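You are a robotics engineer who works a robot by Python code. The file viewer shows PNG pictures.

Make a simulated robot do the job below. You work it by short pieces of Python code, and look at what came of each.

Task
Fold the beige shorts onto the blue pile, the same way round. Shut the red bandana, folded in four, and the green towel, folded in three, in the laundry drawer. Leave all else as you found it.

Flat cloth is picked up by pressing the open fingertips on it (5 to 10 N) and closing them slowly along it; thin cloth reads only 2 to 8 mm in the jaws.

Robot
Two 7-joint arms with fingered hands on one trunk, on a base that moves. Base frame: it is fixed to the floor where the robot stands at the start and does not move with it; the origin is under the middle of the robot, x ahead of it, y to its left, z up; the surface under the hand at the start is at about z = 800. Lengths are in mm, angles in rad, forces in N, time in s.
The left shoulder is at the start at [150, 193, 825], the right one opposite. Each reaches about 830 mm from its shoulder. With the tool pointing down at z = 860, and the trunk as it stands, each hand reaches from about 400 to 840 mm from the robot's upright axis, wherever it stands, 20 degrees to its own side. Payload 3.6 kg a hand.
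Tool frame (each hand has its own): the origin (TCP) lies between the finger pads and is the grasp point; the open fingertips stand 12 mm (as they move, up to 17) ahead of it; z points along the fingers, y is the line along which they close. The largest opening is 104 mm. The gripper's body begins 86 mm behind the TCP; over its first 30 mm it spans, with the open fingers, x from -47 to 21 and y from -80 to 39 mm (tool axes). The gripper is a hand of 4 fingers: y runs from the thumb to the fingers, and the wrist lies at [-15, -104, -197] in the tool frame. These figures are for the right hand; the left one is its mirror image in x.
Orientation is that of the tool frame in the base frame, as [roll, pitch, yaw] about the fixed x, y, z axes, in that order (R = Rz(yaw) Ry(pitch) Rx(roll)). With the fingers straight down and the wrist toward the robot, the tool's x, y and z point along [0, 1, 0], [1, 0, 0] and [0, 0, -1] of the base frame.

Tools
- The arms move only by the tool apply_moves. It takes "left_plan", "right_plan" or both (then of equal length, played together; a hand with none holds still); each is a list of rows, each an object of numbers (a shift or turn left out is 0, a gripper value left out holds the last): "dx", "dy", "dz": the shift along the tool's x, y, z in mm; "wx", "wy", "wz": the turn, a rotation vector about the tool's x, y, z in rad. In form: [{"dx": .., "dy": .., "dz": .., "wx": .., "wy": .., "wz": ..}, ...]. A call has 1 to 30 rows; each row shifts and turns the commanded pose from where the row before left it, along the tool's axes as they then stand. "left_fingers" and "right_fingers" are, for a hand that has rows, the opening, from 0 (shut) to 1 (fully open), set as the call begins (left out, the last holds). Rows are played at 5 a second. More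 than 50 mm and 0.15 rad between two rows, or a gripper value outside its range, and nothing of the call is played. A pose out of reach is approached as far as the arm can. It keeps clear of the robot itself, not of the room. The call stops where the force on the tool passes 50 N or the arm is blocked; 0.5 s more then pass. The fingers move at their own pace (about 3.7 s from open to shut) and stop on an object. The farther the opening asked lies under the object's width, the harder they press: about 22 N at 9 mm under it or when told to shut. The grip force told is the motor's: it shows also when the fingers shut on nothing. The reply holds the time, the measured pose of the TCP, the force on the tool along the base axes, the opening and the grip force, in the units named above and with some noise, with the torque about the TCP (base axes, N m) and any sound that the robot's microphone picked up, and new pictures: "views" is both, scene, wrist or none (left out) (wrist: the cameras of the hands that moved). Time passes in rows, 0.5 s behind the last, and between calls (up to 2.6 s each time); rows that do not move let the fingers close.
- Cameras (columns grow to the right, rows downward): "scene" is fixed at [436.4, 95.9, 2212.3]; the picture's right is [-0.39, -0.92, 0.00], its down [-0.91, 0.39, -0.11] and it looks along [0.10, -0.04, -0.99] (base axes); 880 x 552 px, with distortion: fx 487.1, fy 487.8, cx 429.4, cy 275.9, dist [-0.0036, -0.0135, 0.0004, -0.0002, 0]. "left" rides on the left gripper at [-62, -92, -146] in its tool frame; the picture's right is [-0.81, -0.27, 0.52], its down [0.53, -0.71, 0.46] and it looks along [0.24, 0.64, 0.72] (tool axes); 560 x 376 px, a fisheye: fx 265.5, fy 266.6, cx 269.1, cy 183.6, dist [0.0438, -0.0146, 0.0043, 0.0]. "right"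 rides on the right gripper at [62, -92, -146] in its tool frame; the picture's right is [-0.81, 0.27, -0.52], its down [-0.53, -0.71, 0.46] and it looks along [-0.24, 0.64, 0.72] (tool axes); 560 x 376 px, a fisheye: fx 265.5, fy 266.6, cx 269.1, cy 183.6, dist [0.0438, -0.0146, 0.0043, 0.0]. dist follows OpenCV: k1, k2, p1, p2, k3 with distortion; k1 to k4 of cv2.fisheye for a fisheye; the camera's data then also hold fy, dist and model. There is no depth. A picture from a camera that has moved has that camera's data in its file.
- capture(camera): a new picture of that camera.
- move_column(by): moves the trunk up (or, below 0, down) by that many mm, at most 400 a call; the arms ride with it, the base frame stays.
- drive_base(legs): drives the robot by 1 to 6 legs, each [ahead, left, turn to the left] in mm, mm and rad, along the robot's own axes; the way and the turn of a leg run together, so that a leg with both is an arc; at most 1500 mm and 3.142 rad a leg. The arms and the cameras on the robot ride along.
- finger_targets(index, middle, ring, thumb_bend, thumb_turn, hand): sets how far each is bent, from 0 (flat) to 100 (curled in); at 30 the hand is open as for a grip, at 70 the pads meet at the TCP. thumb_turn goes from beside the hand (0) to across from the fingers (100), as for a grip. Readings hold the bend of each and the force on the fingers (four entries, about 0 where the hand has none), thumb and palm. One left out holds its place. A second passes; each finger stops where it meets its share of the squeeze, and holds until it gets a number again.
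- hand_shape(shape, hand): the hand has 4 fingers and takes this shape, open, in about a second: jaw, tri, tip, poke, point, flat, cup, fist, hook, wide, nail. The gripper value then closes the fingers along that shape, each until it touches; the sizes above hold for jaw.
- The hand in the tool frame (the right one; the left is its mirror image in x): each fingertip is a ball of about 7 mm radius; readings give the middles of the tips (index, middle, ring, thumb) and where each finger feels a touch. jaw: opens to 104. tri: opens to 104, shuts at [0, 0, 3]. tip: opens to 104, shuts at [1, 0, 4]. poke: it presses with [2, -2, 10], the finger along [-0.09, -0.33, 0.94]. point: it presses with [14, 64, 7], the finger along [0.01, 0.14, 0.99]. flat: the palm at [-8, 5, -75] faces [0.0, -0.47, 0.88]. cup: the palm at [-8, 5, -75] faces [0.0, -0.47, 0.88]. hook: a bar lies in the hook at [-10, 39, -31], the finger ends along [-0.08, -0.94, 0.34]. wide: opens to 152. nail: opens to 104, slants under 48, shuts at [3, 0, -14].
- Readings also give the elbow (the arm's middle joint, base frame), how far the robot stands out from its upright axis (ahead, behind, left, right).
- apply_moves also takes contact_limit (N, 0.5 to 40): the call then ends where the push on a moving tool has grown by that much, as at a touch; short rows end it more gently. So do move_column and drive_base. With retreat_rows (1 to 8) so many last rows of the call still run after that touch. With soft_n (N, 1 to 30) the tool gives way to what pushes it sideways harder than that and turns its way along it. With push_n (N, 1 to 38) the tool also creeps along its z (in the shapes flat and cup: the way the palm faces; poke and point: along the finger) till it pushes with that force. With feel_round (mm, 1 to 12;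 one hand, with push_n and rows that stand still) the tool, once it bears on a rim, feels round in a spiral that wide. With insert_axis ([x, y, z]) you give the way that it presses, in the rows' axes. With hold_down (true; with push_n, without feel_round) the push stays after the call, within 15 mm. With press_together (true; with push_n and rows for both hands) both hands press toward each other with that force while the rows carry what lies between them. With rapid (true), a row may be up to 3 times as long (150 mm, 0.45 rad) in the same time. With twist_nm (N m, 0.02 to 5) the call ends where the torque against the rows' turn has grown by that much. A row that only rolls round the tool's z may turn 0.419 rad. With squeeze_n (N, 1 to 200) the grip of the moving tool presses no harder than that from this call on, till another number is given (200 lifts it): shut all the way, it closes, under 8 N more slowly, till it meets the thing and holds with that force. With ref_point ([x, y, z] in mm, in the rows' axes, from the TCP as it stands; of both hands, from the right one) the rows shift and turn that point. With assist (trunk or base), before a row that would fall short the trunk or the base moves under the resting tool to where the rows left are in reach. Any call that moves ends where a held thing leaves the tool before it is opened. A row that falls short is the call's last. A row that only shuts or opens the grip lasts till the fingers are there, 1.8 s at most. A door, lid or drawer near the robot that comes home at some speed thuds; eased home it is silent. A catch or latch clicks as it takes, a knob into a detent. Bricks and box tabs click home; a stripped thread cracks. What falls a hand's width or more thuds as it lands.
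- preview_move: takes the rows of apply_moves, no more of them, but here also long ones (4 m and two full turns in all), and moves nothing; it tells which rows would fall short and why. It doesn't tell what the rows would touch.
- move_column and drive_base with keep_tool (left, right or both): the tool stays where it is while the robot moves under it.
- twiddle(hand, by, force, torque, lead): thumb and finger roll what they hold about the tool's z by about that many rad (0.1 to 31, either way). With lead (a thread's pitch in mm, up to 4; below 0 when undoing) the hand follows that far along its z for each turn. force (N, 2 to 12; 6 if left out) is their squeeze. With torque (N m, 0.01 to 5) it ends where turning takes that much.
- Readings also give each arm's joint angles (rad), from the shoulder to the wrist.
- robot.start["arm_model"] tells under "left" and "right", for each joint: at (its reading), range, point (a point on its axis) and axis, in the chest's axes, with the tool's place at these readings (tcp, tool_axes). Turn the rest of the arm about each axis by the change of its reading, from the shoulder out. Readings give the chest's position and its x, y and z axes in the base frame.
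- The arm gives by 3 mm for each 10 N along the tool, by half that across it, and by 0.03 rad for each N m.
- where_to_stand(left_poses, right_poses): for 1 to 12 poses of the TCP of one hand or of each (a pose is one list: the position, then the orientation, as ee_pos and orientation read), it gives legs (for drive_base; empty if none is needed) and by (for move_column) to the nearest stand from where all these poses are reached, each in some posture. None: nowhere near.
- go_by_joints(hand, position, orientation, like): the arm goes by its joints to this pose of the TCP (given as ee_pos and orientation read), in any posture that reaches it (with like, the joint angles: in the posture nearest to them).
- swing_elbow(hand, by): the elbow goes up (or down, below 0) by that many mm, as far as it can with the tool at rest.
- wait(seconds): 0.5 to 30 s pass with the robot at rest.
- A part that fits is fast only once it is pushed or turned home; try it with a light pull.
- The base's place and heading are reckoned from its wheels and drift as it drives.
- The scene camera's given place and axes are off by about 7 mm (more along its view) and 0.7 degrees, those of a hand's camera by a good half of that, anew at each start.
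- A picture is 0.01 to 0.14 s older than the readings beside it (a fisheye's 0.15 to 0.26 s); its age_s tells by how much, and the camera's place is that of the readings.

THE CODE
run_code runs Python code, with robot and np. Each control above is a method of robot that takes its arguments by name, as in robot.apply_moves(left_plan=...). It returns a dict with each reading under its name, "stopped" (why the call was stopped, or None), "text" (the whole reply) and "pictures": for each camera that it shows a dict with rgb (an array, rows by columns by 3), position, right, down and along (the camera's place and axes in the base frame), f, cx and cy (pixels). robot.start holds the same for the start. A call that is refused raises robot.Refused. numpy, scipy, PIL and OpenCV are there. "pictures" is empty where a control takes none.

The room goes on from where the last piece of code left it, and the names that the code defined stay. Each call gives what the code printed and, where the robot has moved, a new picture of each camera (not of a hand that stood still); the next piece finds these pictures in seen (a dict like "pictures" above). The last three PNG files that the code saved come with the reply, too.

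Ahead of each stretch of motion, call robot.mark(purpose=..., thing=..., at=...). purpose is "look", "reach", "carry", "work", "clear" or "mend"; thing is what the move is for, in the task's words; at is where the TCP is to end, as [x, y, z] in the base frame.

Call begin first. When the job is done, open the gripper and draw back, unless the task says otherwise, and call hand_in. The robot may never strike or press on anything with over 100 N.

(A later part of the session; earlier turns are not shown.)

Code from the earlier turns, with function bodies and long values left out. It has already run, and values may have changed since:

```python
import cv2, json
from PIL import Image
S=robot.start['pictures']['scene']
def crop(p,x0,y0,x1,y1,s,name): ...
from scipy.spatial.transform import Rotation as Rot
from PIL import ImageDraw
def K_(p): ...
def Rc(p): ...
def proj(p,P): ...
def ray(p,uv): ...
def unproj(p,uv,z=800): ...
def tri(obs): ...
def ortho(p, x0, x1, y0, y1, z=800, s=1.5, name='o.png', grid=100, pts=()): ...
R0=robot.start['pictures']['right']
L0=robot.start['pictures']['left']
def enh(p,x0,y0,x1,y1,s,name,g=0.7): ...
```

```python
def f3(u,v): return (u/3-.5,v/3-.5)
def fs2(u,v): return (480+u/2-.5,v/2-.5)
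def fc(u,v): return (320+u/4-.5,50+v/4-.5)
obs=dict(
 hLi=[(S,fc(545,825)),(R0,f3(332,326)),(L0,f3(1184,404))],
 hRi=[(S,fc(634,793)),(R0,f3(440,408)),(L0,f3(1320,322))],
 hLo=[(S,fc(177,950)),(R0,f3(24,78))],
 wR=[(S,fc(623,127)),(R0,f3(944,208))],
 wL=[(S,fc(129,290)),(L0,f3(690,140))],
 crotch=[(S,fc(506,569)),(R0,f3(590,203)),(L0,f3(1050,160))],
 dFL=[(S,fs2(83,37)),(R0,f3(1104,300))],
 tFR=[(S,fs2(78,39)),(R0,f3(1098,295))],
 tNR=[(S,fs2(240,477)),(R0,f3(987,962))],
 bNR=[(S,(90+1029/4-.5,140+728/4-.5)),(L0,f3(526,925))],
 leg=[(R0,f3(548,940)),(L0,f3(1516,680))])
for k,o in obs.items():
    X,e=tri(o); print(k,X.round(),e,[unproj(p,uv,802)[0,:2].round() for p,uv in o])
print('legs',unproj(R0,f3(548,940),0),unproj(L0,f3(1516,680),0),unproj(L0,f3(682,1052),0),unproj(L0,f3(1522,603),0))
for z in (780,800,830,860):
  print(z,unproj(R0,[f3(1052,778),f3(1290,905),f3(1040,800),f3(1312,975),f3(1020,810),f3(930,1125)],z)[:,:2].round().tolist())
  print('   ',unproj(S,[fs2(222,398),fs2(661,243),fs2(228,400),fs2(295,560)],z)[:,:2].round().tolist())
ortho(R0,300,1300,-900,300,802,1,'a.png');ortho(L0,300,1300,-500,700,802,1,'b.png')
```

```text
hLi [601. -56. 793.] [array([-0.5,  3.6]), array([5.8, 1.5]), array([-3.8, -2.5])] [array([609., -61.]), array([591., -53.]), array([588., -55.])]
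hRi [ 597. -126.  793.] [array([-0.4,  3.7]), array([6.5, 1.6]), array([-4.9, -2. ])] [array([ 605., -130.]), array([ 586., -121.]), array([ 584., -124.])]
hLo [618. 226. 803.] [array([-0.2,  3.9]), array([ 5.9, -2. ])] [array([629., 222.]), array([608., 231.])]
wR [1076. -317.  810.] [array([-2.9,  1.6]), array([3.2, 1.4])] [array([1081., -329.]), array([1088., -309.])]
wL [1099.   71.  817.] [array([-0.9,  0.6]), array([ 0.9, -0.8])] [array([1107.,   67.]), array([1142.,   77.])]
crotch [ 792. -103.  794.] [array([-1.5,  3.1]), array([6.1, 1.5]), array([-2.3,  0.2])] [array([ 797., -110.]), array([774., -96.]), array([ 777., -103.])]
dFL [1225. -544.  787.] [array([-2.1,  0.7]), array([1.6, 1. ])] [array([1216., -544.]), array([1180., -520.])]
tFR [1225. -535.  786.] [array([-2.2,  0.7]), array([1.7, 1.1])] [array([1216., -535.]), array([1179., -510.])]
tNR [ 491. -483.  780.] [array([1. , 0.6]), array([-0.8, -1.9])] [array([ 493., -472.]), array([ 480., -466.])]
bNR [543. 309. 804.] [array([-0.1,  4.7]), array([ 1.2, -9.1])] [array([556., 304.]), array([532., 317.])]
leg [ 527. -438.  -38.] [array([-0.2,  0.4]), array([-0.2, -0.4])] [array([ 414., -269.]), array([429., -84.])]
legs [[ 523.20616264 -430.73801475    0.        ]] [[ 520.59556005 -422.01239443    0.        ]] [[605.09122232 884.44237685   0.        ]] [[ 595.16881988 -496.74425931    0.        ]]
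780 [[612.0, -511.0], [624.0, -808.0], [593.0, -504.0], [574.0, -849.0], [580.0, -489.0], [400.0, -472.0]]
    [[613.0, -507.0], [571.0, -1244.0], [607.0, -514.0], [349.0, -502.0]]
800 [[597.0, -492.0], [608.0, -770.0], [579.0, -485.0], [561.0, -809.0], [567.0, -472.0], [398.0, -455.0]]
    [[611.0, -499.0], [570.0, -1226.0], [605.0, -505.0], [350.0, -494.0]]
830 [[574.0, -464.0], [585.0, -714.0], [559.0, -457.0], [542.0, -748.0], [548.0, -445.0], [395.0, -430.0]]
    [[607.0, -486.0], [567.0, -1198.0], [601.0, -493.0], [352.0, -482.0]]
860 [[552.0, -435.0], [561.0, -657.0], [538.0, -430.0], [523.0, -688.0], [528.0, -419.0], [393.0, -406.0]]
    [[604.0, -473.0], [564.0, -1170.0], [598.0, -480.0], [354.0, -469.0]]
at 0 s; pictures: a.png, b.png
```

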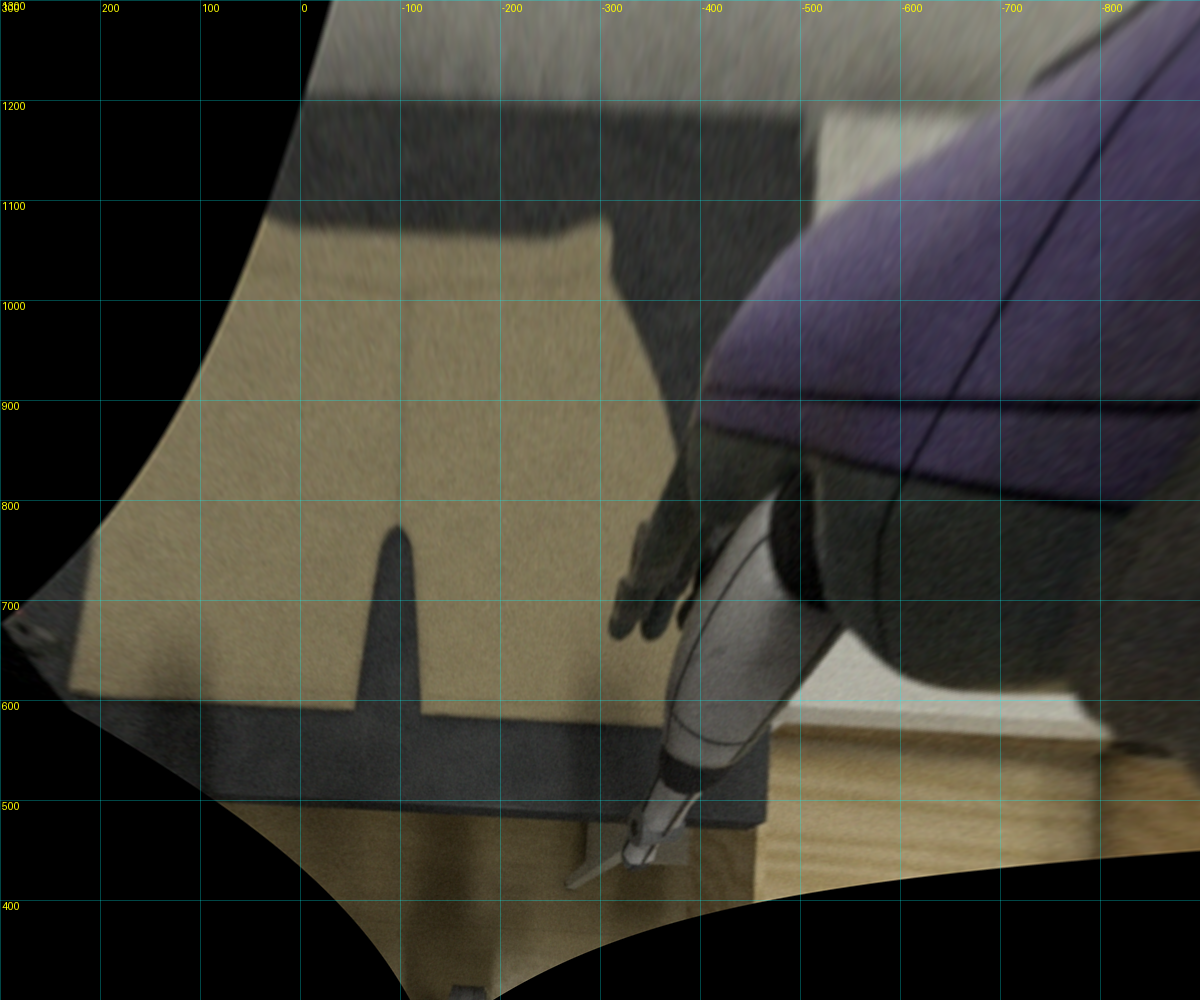

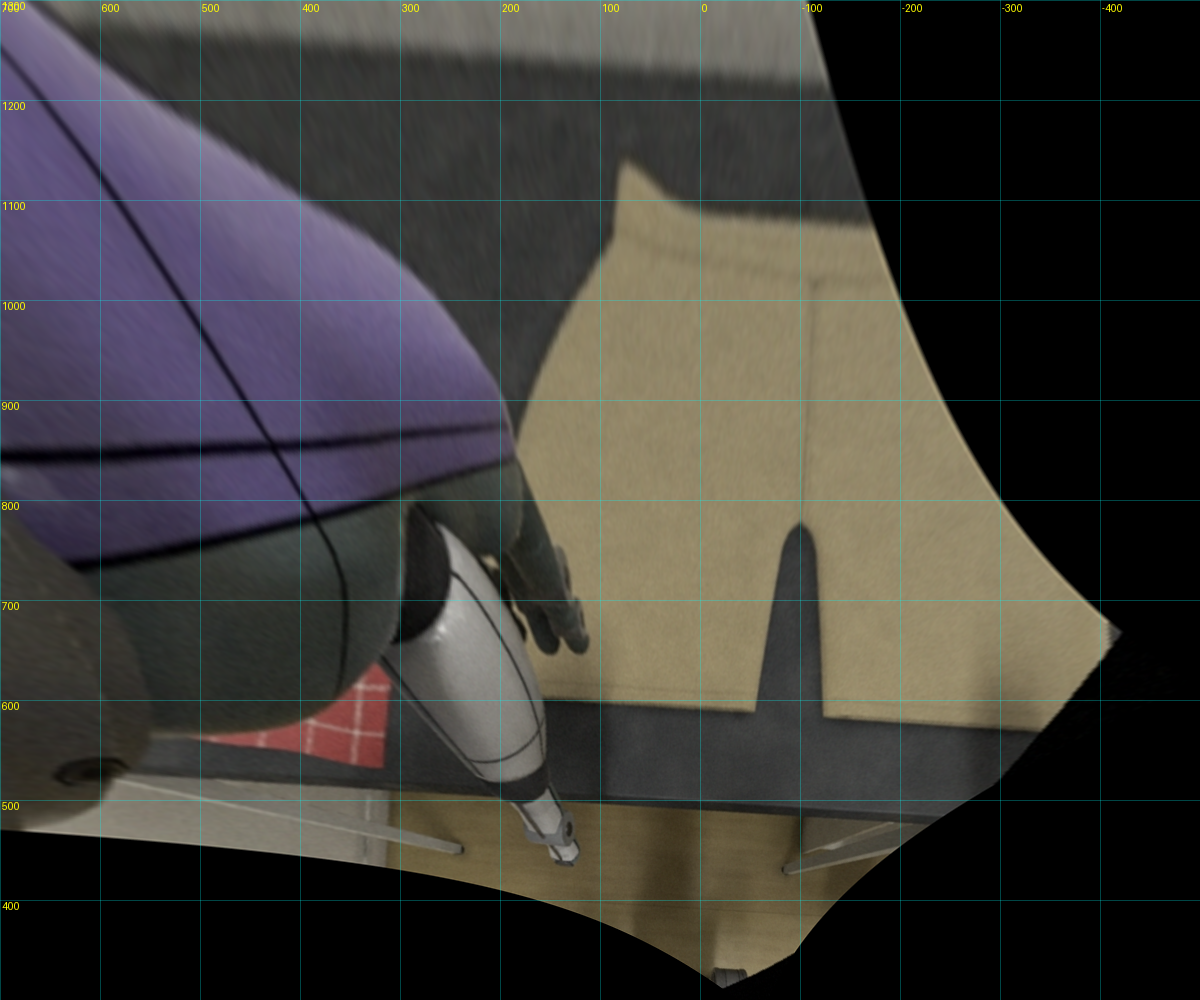

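```python
from scipy.optimize import least_squares
# scene camera correction from hand-camera points
keys=['hLi','hRi','hLo','crotch','bNR','wR','wL','tFR']
cams={'S':S,'R':R0,'L':L0}
def adj(p,x):
    q=dict(p); Rr=Rot.from_rotvec(x[:3]).as_matrix()
    q['position']=p['position']+x[3:6]
    for a in('right','down','along'): q[a]=Rr@p[a]
    return q
init={k:tri(obs[k])[0] for k in keys}
def res(x):
    c={id(S):adj(S,x[:6]),id(R0):adj(R0,x[6:12]),id(L0):adj(L0,x[12:18])}
    r=[x[:3]/0.008,x[3:6]/6,x[6:9]/0.0045,x[9:12]/3,x[12:15]/0.0045,x[15:18]/3]
    for i,k in enumerate(keys):
        X=x[18+3*i:21+3*i]
        for p,uv in obs[k]: r.append((proj(c[id(p)],X)[0]-uv)/0.7)
        if k not in('wR','wL'): r.append([(X[2]-(x[-1]+(0 if k=='tFR' else 3)))/1.5])
    r.append([(x[-1]-800)/6])
    return np.concatenate(r)
x0=np.r_[np.zeros(18),np.concatenate([init[k] for k in keys]),800]
sol=least_squares(res,x0,x_scale=np.r_[[.01]*3,[5]*3,[.01]*3,[5]*3,[.01]*3,[5]*3,[5]*(3*len(keys)+1)]);x=sol.x
print(sol.cost,x[:18].round(4),x[-1]);print({k:x[18+3*i:21+3*i].round() for i,k in enumerate(keys)})
SC=x[:6].copy()
def sc(p=None):
    if p is None: p=robot.capture(camera='scene')['pictures']['scene']
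    return adj(p,SC)
S1=sc(S)
ortho(S1,-300,1300,-1400,400,800,0.85,'a.png')
def f6(u,v): return (580+u/6-.5,v/6-.5)
print(unproj(S1,[f6(205,290),f6(488,68),f6(560,680),f6(965,350),f6(720,60),f6(755,60),f6(960,385)],825).round())
print(unproj(S1,[(452,385)],80).round(), tri([(R0,f3(135,1080)),(L0,f3(1545,1085))]),unproj(R0,f3(135,1080),80),unproj(L0,f3(1545,1085),80))
D=[np.pi,0,np.pi/2]
def ask(l,r):
    o=robot.where_to_stand(left_poses=l,right_poses=r) if l and r else (robot.where_to_stand(left_poses=l) if l else robot.where_to_stand(right_poses=r))
    print(o if not isinstance(o,dict) else {k:v for k,v in o.items() if k!='pictures'})
ask([[1060,60,805]+D,[1040,-300,820]+D],[[640,200,805]+D,[600,-380,820]+D])
ask([[745,-850,840]+D,[990,-785,1080]+D],[[777,-1012,840]+D,[1020,-950,1080]+D])
```

```text
7.381766980886973 [ 5.0000e-03  1.2000e-02  3.6000e-03 -3.5367e+00  8.5690e-01 -9.5830e-01
 -9.0000e-04 -1.4000e-03 -3.5000e-03 -2.4749e+00 -5.5960e-01  2.0855e+00
 -5.0000e-04  2.0000e-04  3.5000e-03  3.3591e+00  3.4540e-01 -1.8681e+00] 800.0888230800789
{'hLi': array([590., -53., 803.]), 'hRi': array([ 586., -121.,  803.]), 'hLo': array([608., 230., 803.]), 'crotch': array([775., -99., 804.]), 'bNR': array([533., 313., 803.]), 'wR': array([1049., -309.,  821.]), 'wL': array([1072.,   76.,  826.]), 'tFR': array([1192., -520.,  800.])}
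[[  983.  -736.   825.]
 [ 1037.  -921.   825.]
 [  731.  -813.   825.]
 [  809. -1079.   825.]
 [  996. -1034.   825.]
 [  989. -1050.   825.]
 [  793. -1069.   825.]]
[[159. 106.  80.]] (array([ 208.8246842 , -107.74240752,  422.89568169]), [array([ 0.5, -0.6]), array([0.3, 0.8])]) [[122.40868775 -55.97245038  80.        ]] [[ 110.09701795 -179.43729827   80.        ]]
{'stopped': None, 'text': 'legs: [[300.0, 0.0, 0.0], [0.0, 0.0, -1.571]]\nby: 200.0', 'legs': [[300.0, 0.0, 0.0], [0.0, 0.0, -1.571]], 'by': 200.0}
{'stopped': None, 'text': 'legs: None\nby: None', 'legs': None, 'by': None}
at 0 s; pictures: scene, a.png
```

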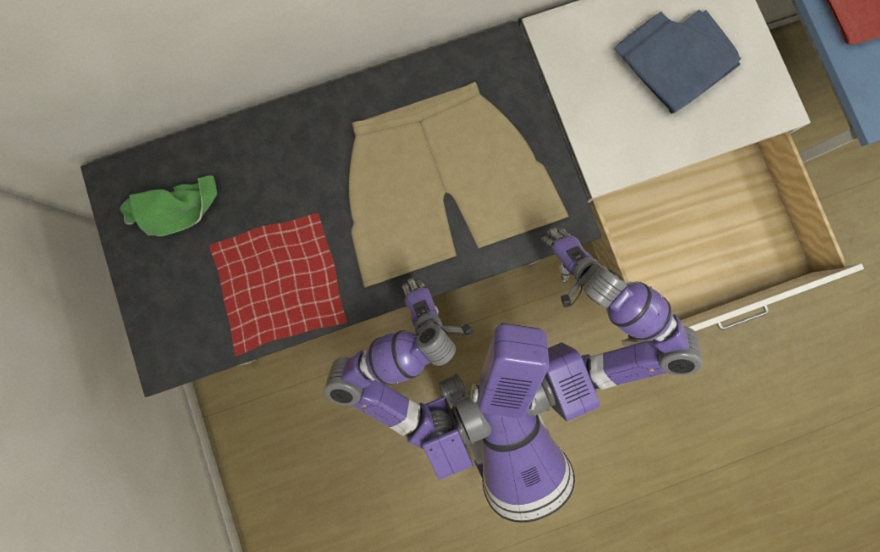

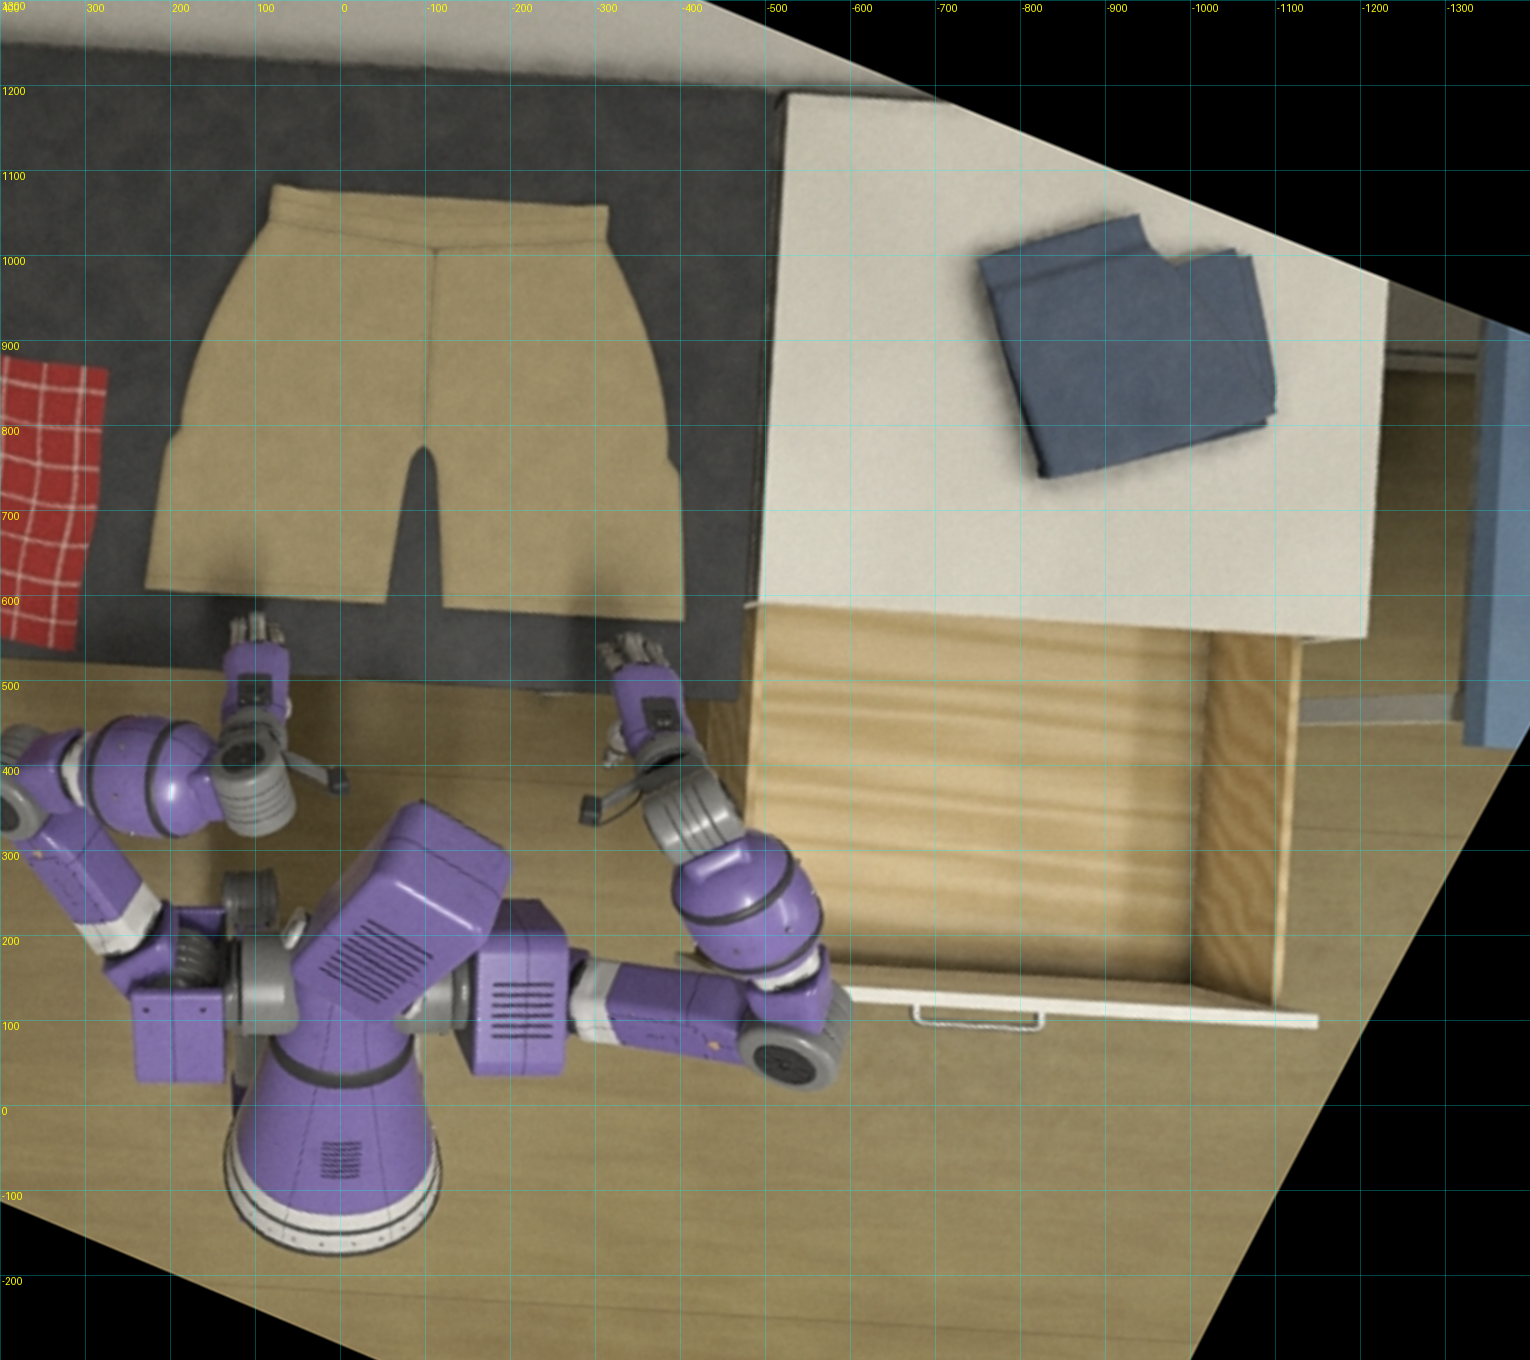

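```python
AM=robot.start['arm_model']
ST=dict(robot.start)
def upd(o):
    global ST
    for k,v in o.items():
        if k not in('pictures',): ST[k]=v
    return o
def Rm(h,st=None): return Rot.from_euler('xyz',(st or ST)[h+'_orientation']).as_matrix()
def Pm(h,st=None): return np.array((st or ST)[h+'_ee_pos'],float)
def RD(head,pitch=0,roll=0):
    """fingers down; head: direction (deg) of tool y; pitch>0: tool z tilts toward tool y (forward); roll about tool y"""
    R0_=np.array([[0,1,0],[1,0,0],[0,0,-1.]]).T
    return Rot.from_euler('z',head,degrees=True).as_matrix()@R0_@Rot.from_euler('x',-pitch,degrees=True).as_matrix()@Rot.from_euler('y',roll,degrees=True).as_matrix()
def row(p0,R0_,p1,R1):
    d=R0_.T@(np.array(p1,float)-p0); w=Rot.from_matrix(R0_.T@R1).as_rotvec()
    return dict(dx=float(d[0]),dy=float(d[1]),dz=float(d[2]),wx=float(w[0]),wy=float(w[1]),wz=float(w[2]))
print(RD(0,30)[:,2])
for z in (805,1000,1200,1400,1600):
  for x in (800,850,900,950):
    o=robot.preview_move(right_plan=[row(Pm('right'),Rm('right'),[x,-200,z],RD(0,0 if z<1100 else 60))])
    print(z,x,o['text'].replace('\n',' | ')[:400])
```

```text
looks for a place from which the rows are in reach) | right fingertips at the last pose, as now bent (base frame): [[858.0, -194.0, 802.0], [859.0, -211.0, 801.0], [859.0, -228.0, 805.0], [741.0, -200.0, 803.0]]
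805 850 right hand would fall short: row 1 (row 1: joint 2 at its end (1 is at the shoulder); short by 100.0 mm and 0.0 rad; no clear posture reaches the last pose from here; it does with the base 100.0 mm ahead and 0.0 to the left; it does with the tool turned by [0.367, -0.367, 0.0] rad about the base axes; with assist the robot looks for a place from which the rows are in reach) | right fingertips at t
805 900 right hand would fall short: row 1 (row 1: joint 2 at its end (1 is at the shoulder); short by 157.0 mm and 0.0 rad; no clear posture reaches the last pose from here; it does with the base 200.0 mm ahead and 0.0 to the left; with assist the robot looks for a place from which the rows are in reach) | right fingertips at the last pose, as now bent (base frame): [[958.0, -194.0, 802.0], [959.0, -211.
805 950 right hand would fall short: row 1 (row 1: joint 2 at its end (1 is at the shoulder); short by 210.0 mm and 0.0 rad; no clear posture reaches the last pose from here; it does with the base 200.0 mm ahead and 0.0 to the left; with assist the robot looks for a place from which the rows are in reach) | right fingertips at the last pose, as now bent (base frame): [[1008.0, -194.0, 802.0], [1009.0, -21
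1000 800 right hand would fall short: row 1 (row 1: joint 2 at its end (1 is at the shoulder); short by 131.0 mm and 0.0 rad; no clear posture reaches the last pose from here; it does with the base 100.0 mm ahead and 0.0 to the left and the trunk moved by 150.0; it does with the tool turned by [0.0, -0.524, 0.0] rad about the base axes; with assist the robot looks for a place from which the rows are in rea
1000 850 right hand would fall short: row 1 (row 1: joint 2 at its end (1 is at the shoulder); short by 177.0 mm and 0.0 rad; no clear posture reaches the last pose from here; it does with the base 200.0 mm ahead and 0.0 to the left; with assist the robot looks for a place from which the rows are in reach) | right fingertips at the last pose, as now bent (base frame): [[908.0, -194.0, 997.0], [909.0, -211.
1000 900 right hand would fall short: row 1 (row 1: joint 2 at its end (1 is at the shoulder); short by 221.0 mm and 0.0 rad; no clear posture reaches the last pose from here; it does with the base 200.0 mm ahead and 0.0 to the left and the trunk moved by 150.0; with assist the robot looks for a place from which the rows are in reach) | right fingertips at the last pose, as now bent (base frame): [[958.0, 
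1000 950 right hand would fall short: row 1 (row 1: joint 2 at its end (1 is at the shoulder); short by 268.0 mm and 0.0 rad; no clear posture reaches the last pose from here; it does with the base 300.0 mm ahead and 0.0 to the left; with assist the robot looks for a place from which the rows are in reach) | right fingertips at the last pose, as now bent (base frame): [[1008.0, -194.0, 997.0], [1009.0, -21
1200 800 right hand would fall short: row 1 (row 1: joint 2 at its end (1 is at the shoulder); short by 56.0 mm and 0.14 rad; another posture of the arm reaches the last pose; with assist the robot looks for a place from which the rows are in reach) | right fingertips at the last pose, as now bent (base frame): [[832.0, -194.0, 1249.0], [833.0, -211.0, 1249.0], [829.0, -228.0, 1251.0], [772.0, -200.0, 1148
1200 850 right hand would fall short: row 1 (row 1: joint 2 at its end (1 is at the shoulder); short by 112.0 mm and 0.244 rad; the last pose is in reach with the trunk moved by 50.0 mm; with assist the robot looks for a place from which the rows are in reach) | right fingertips at the last pose, as now bent (base frame): [[882.0, -194.0, 1249.0], [883.0, -211.0, 1249.0], [879.0, -228.0, 1251.0], [822.0, -
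1200 900 right hand would fall short: row 1 (row 1: joint 2 at its end (1 is at the shoulder); short by 168.0 mm and 0.349 rad; no clear posture reaches the last pose from here; it does with the base 100.0 mm ahead and 0.0 to the left and the trunk moved by 150.0; with assist the robot looks for a place from which the rows are in reach) | right fingertips at the last pose, as now bent (base frame): [[932.0
1200 950 right hand would fall short: row 1 (row 1: joint 2 at its end (1 is at the shoulder); short by 222.0 mm and 0.419 rad; no clear posture reaches the last pose from here; it does with the base 100.0 mm ahead and 0.0 to the left and the trunk moved by 300.0; with assist the robot looks for a place from which the rows are in reach) | right fingertips at the last pose, as now bent (base frame): [[982.0
1400 800 right hand would fall short: row 1 (row 1: joint 2 at its end (1 is at the shoulder); short by 285.0 mm and 0.524 rad; the last pose is in reach with the trunk moved by 350.0 mm; with assist the robot looks for a place from which the rows are in reach) | right fingertips at the last pose, as now bent (base frame): [[831.0, -194.0, 1449.0], [833.0, -211.0, 1449.0], [829.0, -228.0, 1451.0], [772.0, 
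1400 850 right hand would fall short: row 1 (row 1: joint 2 at its end (1 is at the shoulder); short by 321.0 mm and 0.559 rad; the last pose is in reach with the trunk moved by 350.0 mm; with assist the robot looks for a place from which the rows are in reach) | right fingertips at the last pose, as now bent (base frame): [[881.0, -195.0, 1449.0], [883.0, -212.0, 1449.0], [879.0, -229.0, 1451.0], [822.0, 
1400 900 right hand would fall short: row 1 (row 1: joint 2 at its end (1 is at the shoulder); short by 360.0 mm and 0.593 rad; no clear posture reaches the last pose from here; it does with the base 200.0 mm ahead and 0.0 to the left and the trunk moved by 300.0; with assist the robot looks for a place from which the rows are in reach) | right fingertips at the last pose, as now bent (base frame): [[931.0
1400 950 right hand would fall short: row 1 (row 1: joint 2 at its end (1 is at the shoulder); short by 399.0 mm and 0.628 rad; no clear posture reaches the last pose from here; it does with the base 200.0 mm ahead and 0.0 to the left and the trunk moved by 300.0; with assist the robot looks for a place from which the rows are in reach) | right fingertips at the last pose, as now bent (base frame): [[981.0
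1600 800 right hand would fall short: row 1 (row 1: joint 2 at its end (1 is at the shoulder); short by 492.0 mm and 0.698 rad; no clear posture reaches the last pose from here; it does with the base 300.0 mm ahead and 0.0 to the left and the trunk moved by 300.0; with assist the robot looks for a place from which the rows are in reach) | right fingertips at the last pose, as now bent (base frame): [[831.0
1600 850 right hand would fall short: row 1 (row 1: joint 2 at its end (1 is at the shoulder); short by 518.0 mm and 0.716 rad; no clear posture reaches the last pose from here; it does with the base 300.0 mm ahead and 0.0 to the left and the trunk moved by 300.0; with assist the robot looks for a place from which the rows are in reach) | right fingertips at the last pose, as now bent (base frame): [[881.0
1600 900 right hand would fall short: row 1 (row 1: joint 2 at its end (1 is at the shoulder); short by 547.0 mm and 0.733 rad; no clear posture reaches the last pose from here; it does with the base 450.0 mm ahead and 0.0 to the left and the trunk moved by 300.0; with assist the robot looks for a place from which the rows are in reach) | right fingertips at the last pose, as now bent (base frame): [[931.0
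1600 950 right hand would fall short: row 1 (row 1: joint 2 at its end (1 is at the shoulder); short by 579.0 mm and 0.733 rad; no clear posture reaches the last pose from here; it does with the base 450.0 mm ahead and 0.0 to the left and the trunk moved by 300.0; with assist the robot looks for a place from which the rows are in reach) | right fingertips at the last pose, as now bent (base frame): [[981.0
at 0 s; pictures: scene
```

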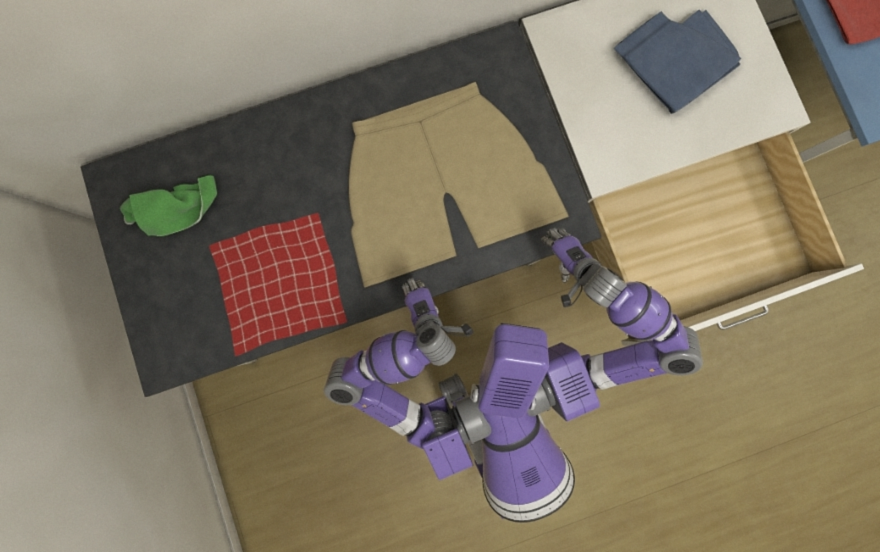

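```python
def brief(o,hs=('left','right')):
    upd(o)
    print('t',o.get('time'),'stopped:',o['stopped'],'| base',o.get('robot x, y, heading'),'chest',o.get('chest position'))
    for h in hs:
        print(' ',h,o[h+'_ee_pos'],np.round(o[h+'_orientation'],3).tolist(),'F',o[h+'_ft_force'],'w',o[h+'_grip_width'],'g',o[h+'_grasp_force'],'q',np.round(o[h+'_joint angles'],2).tolist(),'el',o[h+'_elbow'])
    known=('time','left_','right_','trunk','robot x','stands','chest')
    for l in o['text'].split('\n'):
        if not l.startswith(known): print('  #',l[:400])
    return o
robot.mark(purpose='reach',thing='beige shorts',at=[491,88,917])
o=robot.move_column(by=200,keep_tool='both')
print(o['text']); upd(o)
```

```text
time: 3.5
left_ee_pos: [491.5, 87.8, 916.2]
left_orientation: [-3.14, 0.002, 1.569]
left_ft_force: [0.2, 0.0, 0.1]
left_ft_torque: [0.0, 0.04, 0.0]
left_grip_width: 103.6
left_grasp_force: 0.1
left_shape: jaw
left_bend: [30.0, 30.0, 30.0, 30.0, 97.0]
left_finger forces: [0.1, 0.0, 0.0, 0.1, 0.0, 0.0]
left_fingertips: [[-5.6, 57.8, 2.1], [11.1, 58.8, 4.4], [27.5, 60.1, 0.2], [-0.4, -59.5, 1.9]]
left_joint angles: [2.292, 0.75, -1.388, 2.231, 1.131, -1.649, 1.424]
left_elbow: [339.0, 384.0, 1064.0]
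right_ee_pos: [466.1, -271.0, 950.7]
right_orientation: [3.142, -0.002, 1.572]
right_ft_force: [0.1, -0.1, 0.0]
right_ft_torque: [0.02, 0.01, 0.01]
right_grip_width: 103.6
right_grasp_force: 0.1
right_shape: jaw
right_bend: [30.0, 30.0, 30.0, 30.0, 97.0]
right_finger forces: [0.1, 0.1, 0.0, 0.1, 0.0, 0.0]
right_fingertips: [[6.2, 58.4, 2.8], [-10.5, 58.1, 4.2], [-28.4, 58.4, -0.1], [0.7, -59.1, 1.9]]
right_joint angles: [0.539, 2.08, 0.274, 2.276, 1.536, -0.935, 0.972]
right_elbow: [135.1, -461.0, 1192.0]
trunk travel left (down, up): [-266.0, 270.0]
robot x, y, heading: [-0.0, 0.8, -0.003]
stands out: [570.0, 290.0, 450.0, 540.0]
chest position: [77.0, 0.0, 1048.2]
chest axes: [[0.8086, 0.0, -0.5883], [0.0, 1.0, 0.0], [0.5883, 0.0, 0.8086]]
at 4 s; pictures: scene
```

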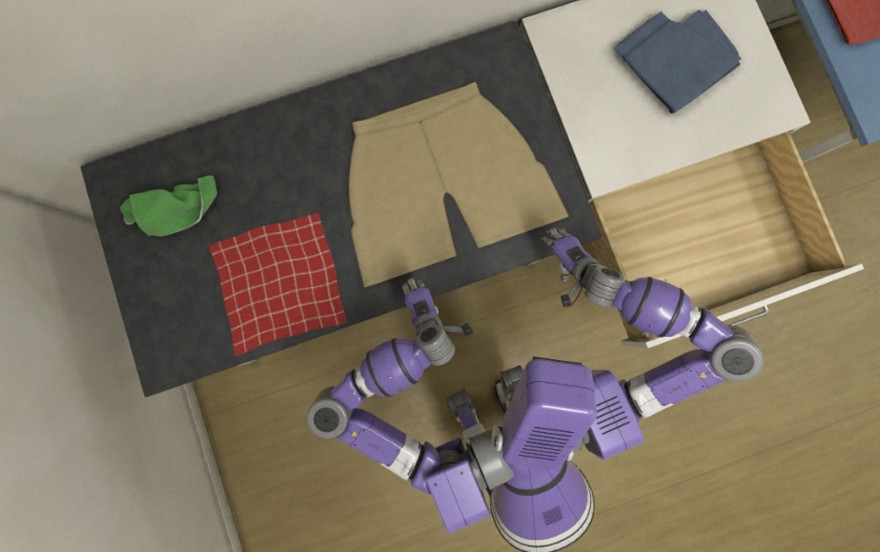

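```python
S2=sc(seen['scene'])
enh(S2,400,320,660,552,5,'a.png',0.8)
enh(S2,600,230,880,380,5,'b.png',0.9)
# ---- kinematics
def rv(a,t):
    a=np.asarray(a);K=np.array([[0,-a[2],a[1]],[a[2],0,-a[0]],[-a[1],a[0],0]]);return np.eye(3)+np.sin(t)*K+(1-np.cos(t))*K@K
MOD={}
for h in('left','right'):
    m=AM[h];ax=np.array(m['axis']);ax/=np.linalg.norm(ax,axis=1)[:,None]
    U,_,Vt=np.linalg.svd(np.array(m['tool_axes']).T)
    MOD[h]=dict(q0=np.array(m['at']),lim=np.array(m['range']),pt=np.array(m['point']),ax=ax,tcp=np.array(m['tcp']),R=U@Vt)
def fk(h,q):
    m=MOD[h];R=np.eye(3);t=np.zeros(3);P=[];A=[]
    for i in range(7):
        P.append(R@m['pt'][i]+t);A.append(R@m['ax'][i])
        Ri=rv(m['ax'][i],q[i]-m['q0'][i]); t=t+R@(m['pt'][i]-Ri@m['pt'][i]); R=R@Ri
    return R@m['tcp']+t,R@m['R'],np.array(P),np.array(A)
def chest(base=None,tilt=None,cp=None):
    if base is None: return np.array(ST['chest position'],float),np.array(ST['chest axes']).T
    Rz=Rot.from_euler('z',base[2],degrees=True).as_matrix()
    cp=np.array([77,0,1048.2]) if cp is None else np.array(cp); tilt=36.04 if tilt is None else tilt
    return Rz@cp+[base[0],base[1],0],Rz@Rot.from_euler('y',tilt,degrees=True).as_matrix()
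def ik(h,p,R,q,C,it=60,mg=0.06,center=0.0):
    c,Rc_=C;pt=Rc_.T@(np.array(p,float)-c);Rt=Rc_.T@R;lim=MOD[h]['lim'];lo=lim[:,0]+mg;hi=lim[:,1]-mg;q=np.clip(np.array(q,float),lo,hi)
    for k in range(it):
        x,Rx,P,A=fk(h,q);e=np.r_[(pt-x)/300,Rot.from_matrix(Rt@Rx.T).as_rotvec()]
        if np.linalg.norm(e)<1e-3 and k>(5 if center else 0):break
        J=np.r_[np.cross(A,x-P).T/300,A.T];w=np.ones(7)
        for _ in range(3):
            Jw=J*w;Ji=Jw.T@np.linalg.inv(Jw@Jw.T+2e-3*np.eye(6));dq=Ji@e
            if center and k<5:
                u=(q-(lo+hi)/2)/((hi-lo)/2);dq+=(np.eye(7)-Ji@Jw)@(-center*u**5*w)
            bad=((q+dq<lo)&(dq<0)&(q<=lo+1e-6))|((q+dq>hi)&(dq>0)&(q>=hi-1e-6))
            if not bad.any():break
            w[bad]=0
        n=np.abs(dq).max()
        if n>0.3:dq*=0.3/n
        q=np.clip(q+dq,lo,hi)
    x,Rx,P,A=fk(h,q)
    return q,np.linalg.norm(pt-x),np.degrees(np.linalg.norm(Rot.from_matrix(Rt@Rx.T).as_rotvec())),P@Rc_.T+c
for h in('left','right'):
    x,R,P,A=fk(h,ST[h+'_joint angles']);c,Rc_=chest();print(Rc_@x+c,(P@Rc_.T+c).round().tolist())
```

```text
[491.46584771  87.72348037 916.42687645] [[93.0, 125.0, 1036.0], [93.0, 193.0, 1036.0], [161.0, 256.0, 1043.0], [339.0, 384.0, 1064.0], [374.0, 296.0, 1084.0], [387.0, 103.0, 1114.0], [420.0, 103.0, 1070.0]]
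[ 465.83759979 -270.67088192  950.45702138] [[93.0, -125.0, 1036.0], [93.0, -193.0, 1036.0], [97.0, -274.0, 1082.0], [135.0, -461.0, 1192.0], [221.0, -417.0, 1187.0], [362.0, -286.0, 1148.0], [395.0, -286.0, 1104.0]]
at 4 s; pictures: a.png, b.png
```

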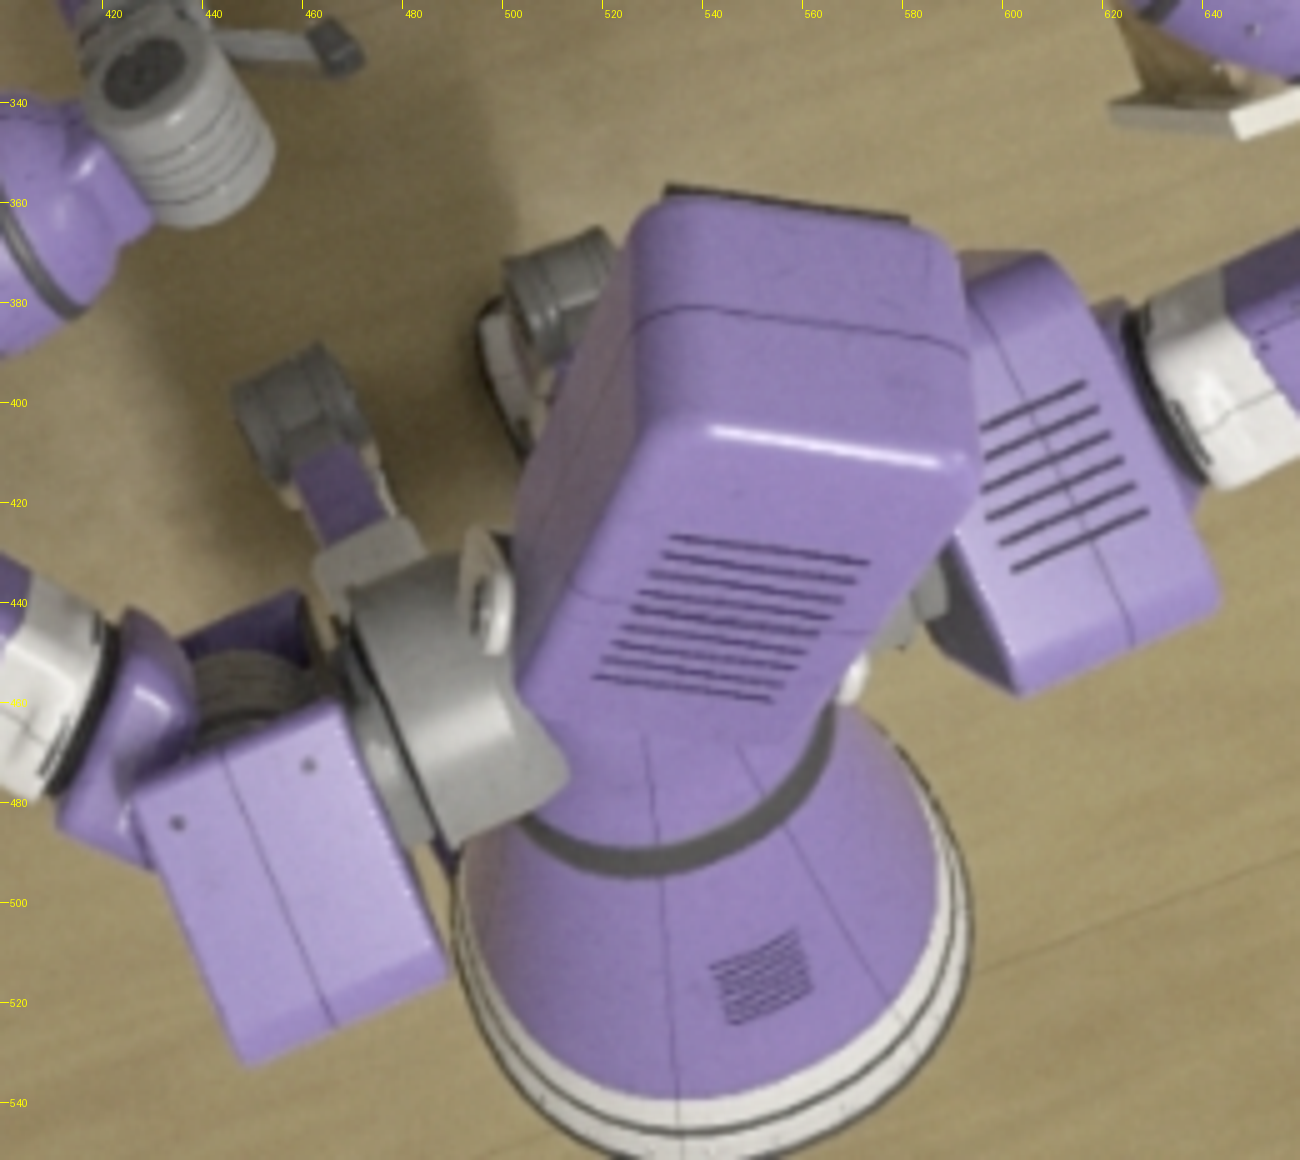

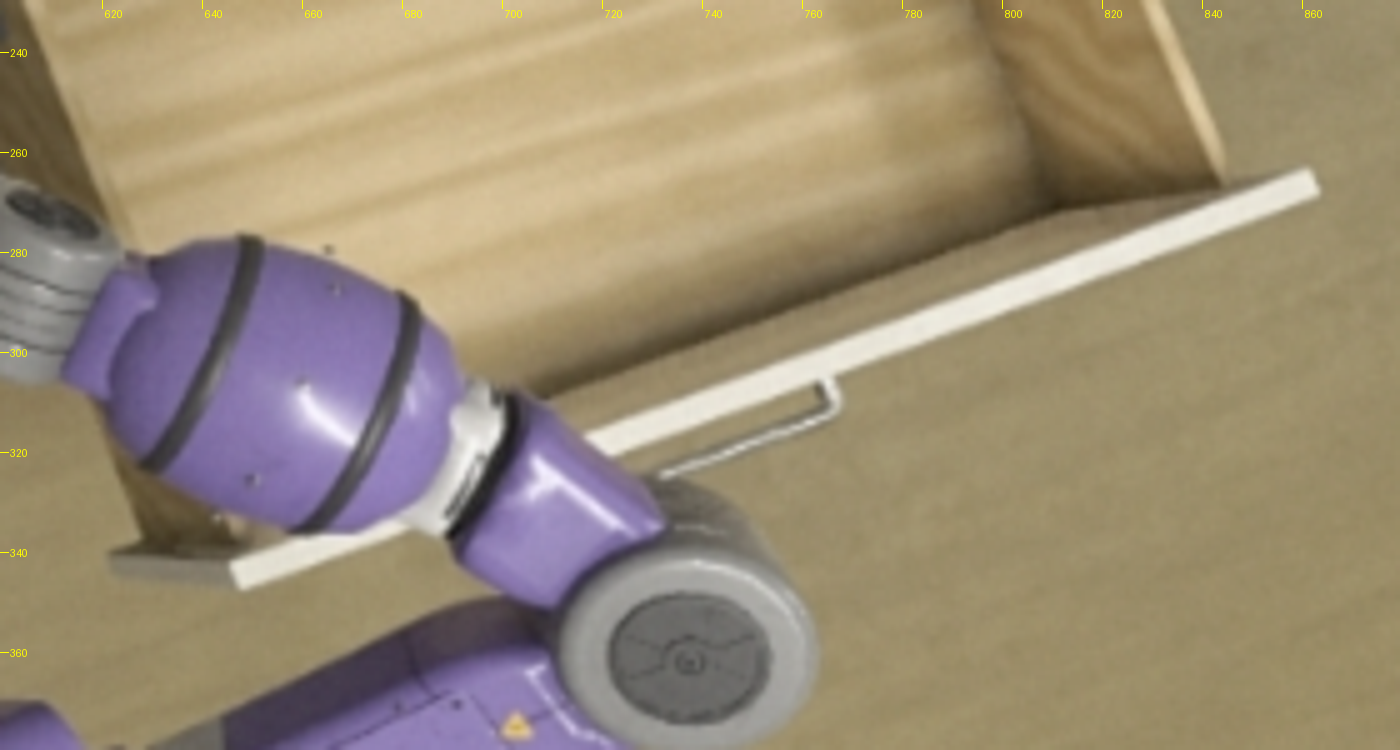

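```python
from scipy.interpolate import PchipInterpolator, CubicSpline
from scipy.spatial.transform import Slerp
def fb(u,v): return (600+u/5-.5,230+v/5-.5)
for z in (790,775,760):
    print(z,'panel top outer L,R',unproj(S2,[fb(240,590),fb(1320,192)],z)[:,:2].round().tolist(),'inner',unproj(S2,[fb(229,565),fb(1309,168)],z)[:,:2].round().tolist())
for z in (620,600,580,560): print(z,'panel bottom L outer',unproj(S2,[fb(113,573)],z).round(),'floor corner',unproj(S2,[fb(1060,208)],z).round())
print('side top',unproj(S2,[fb(1220,180)],750).round())
for z in (760,720,680): print(z,'handle',unproj(S1,[fs2(482,657),fs2(575,624)],z).round().tolist())
def path(wps,step=42,rstep=0.125,n=None,ease=True):
    """wps: list of (p,R) incl. start. smooth curve; returns poses"""
    P=np.array([w[0] for w in wps],float);Rs=Rot.from_matrix([w[1] for w in wps])
    d=np.linalg.norm(np.diff(P,axis=0),axis=1)/step;a=np.array([(Rs[i].inv()*Rs[i+1]).magnitude() for i in range(len(P)-1)])/rstep
    return np.maximum(np.maximum(d,a),1e-3)
def curves(W,step=42,rstep=0.125,ease=0.5,nmin=2):
    """W: {hand:[(p,R),...]} same number of waypoints, start is added"""
    W={h:([(Pm(h),Rm(h))]+list(w)) for h,w in W.items()} if not W.get('_nostart') else {h:w for h,w in W.items() if h[0]!='_'}
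    seg=np.max([path(w,step,rstep) for w in W.values()],axis=0);T=np.r_[0,np.cumsum(seg)]
    F={h:(PchipInterpolator(T,np.array([x[0] for x in w],float)),Slerp(T,Rot.from_matrix([x[1] for x in w]))) for h,w in W.items()}
    tt=np.linspace(0,T[-1],600);c=np.zeros(599)
    for h,(fp,fr) in F.items():
        R=fr(tt);c=np.maximum(c,np.maximum(np.linalg.norm(np.diff(fp(tt),axis=0),axis=1)/step,(R[:-1].inv()*R[1:]).magnitude()/rstep))
    s=np.r_[0,np.cumsum(c+1e-9)];n=max(nmin,int(np.ceil(s[-1]+2*ease)))
    w=np.ones(n)
    if n>2: w[0]=w[-1]=1-ease
    ts=np.clip(np.interp(np.r_[0,np.cumsum(w)]/w.sum()*s[-1],s,tt),0,T[-1])
    return {h:list(zip(fp(ts),fr(ts).as_matrix())) for h,(fp,fr) in F.items()}
def torows(ps): return [row(ps[i][0],ps[i][1],ps[i+1][0],ps[i+1][1]) for i in range(len(ps)-1)]
def prev(Cv,n=700):
    rows={h+'_plan':torows(ps) for h,ps in Cv.items()}
    N=len(next(iter(rows.values())))
    if N>30:
        idx=np.unique(np.linspace(0,N,31).round().astype(int));rows={h+'_plan':torows([ps[i] for i in idx]) for h,ps in Cv.items()}
    t=robot.preview_move(**rows)['text'];t=' | '.join(l for l in t.split('\n') if 'fingertips' not in l)
    print(N,'rows:',t[:n]);return t
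def track(h,ps,C=None,q=None,center=0.15):
    C=C or chest();q=ST[h+'_joint angles'] if q is None else q;out=[]
    for p,R in ps:
        q,e,a,P=ik(h,p,R,q,C,center=center);out.append((q,e,a,P))
    lim=MOD[h]['lim'];Q=np.array([o[0] for o in out])
    return dict(q=q,err=max(o[1] for o in out),aerr=max(o[2] for o in out),marg=np.minimum(Q-lim[:,0],lim[:,1]-Q).min(0),elz=min(o[3][3][2] for o in out),out=out)
def show(t): return f"err {t['err']:.0f}/{t['aerr']:.0f} marg {t['marg'].round(2).tolist()} elz {t['elz']:.0f} q {t['q'].round(2).tolist()}"
for hd,pt in ((0,45),(-20,40),(-30,30),(-10,20)):
    R=RD(hd,pt);tip=R@np.array([6,59,3])
    W={'right':[(np.array([130,-560,930]),R),(np.array([70,-600,790])-tip,R),(np.array([90,-600,735])-tip,R),(np.array([335,-615,735])-tip,R)]}
    Cv=curves(W);print(hd,pt,show(track('right',Cv['right'])));prev(Cv)
```

```text
790 panel top outer L,R [[129.0, -461.0], [88.0, -1159.0]] inner [[145.0, -461.0], [104.0, -1160.0]]
775 panel top outer L,R [[126.0, -467.0], [85.0, -1172.0]] inner [[142.0, -467.0], [100.0, -1173.0]]
760 panel top outer L,R [[123.0, -472.0], [81.0, -1186.0]] inner [[139.0, -473.0], [97.0, -1186.0]]
620 panel bottom L outer [[ 135. -456.  620.]] floor corner [[  107. -1139.   620.]]
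600 panel bottom L outer [[ 131. -463.  600.]] floor corner [[  102. -1155.   600.]]
580 panel bottom L outer [[ 127. -470.  580.]] floor corner [[   98. -1170.   580.]]
560 panel bottom L outer [[ 124. -477.  560.]] floor corner [[   94. -1186.   560.]]
side top [[  110. -1139.   750.]]
760 handle [[90.0, -698.0, 760.0], [80.0, -849.0, 760.0]]
720 handle [[81.0, -720.0, 720.0], [70.0, -875.0, 720.0]]
680 handle [[71.0, -742.0, 680.0], [60.0, -901.0, 680.0]]
0 45 err 55/8 marg [0.06, 0.06, 0.25, 0.06, 0.06, 0.07, 0.94] elz 870 q [2.91, 2.44, -2.32, 1.25, 2.8, -0.9, -1.92]
25 rows: every row is in reach
-20 40 err 97/13 marg [0.06, 0.06, 0.26, 0.06, 0.06, 0.18, 0.98] elz 880 q [2.71, 2.51, -2.3, 1.69, 2.8, -0.25, -1.78]
25 rows: every row is in reach
-30 30 err 117/17 marg [0.06, 0.06, 0.21, 0.06, 0.06, 0.24, 1.26] elz 888 q [1.91, 2.12, -2.26, 1.96, 2.04, 0.62, -0.46]
24 rows: every row is in reach
-10 20 err 68/10 marg [0.06, 0.06, 0.43, 0.08, 0.06, 0.09, 1.3] elz 885 q [2.42, 2.34, -2.13, 1.71, 2.3, -0.39, -1.12]
24 rows: every row is in reach
at 4 s; pictures: scene
```

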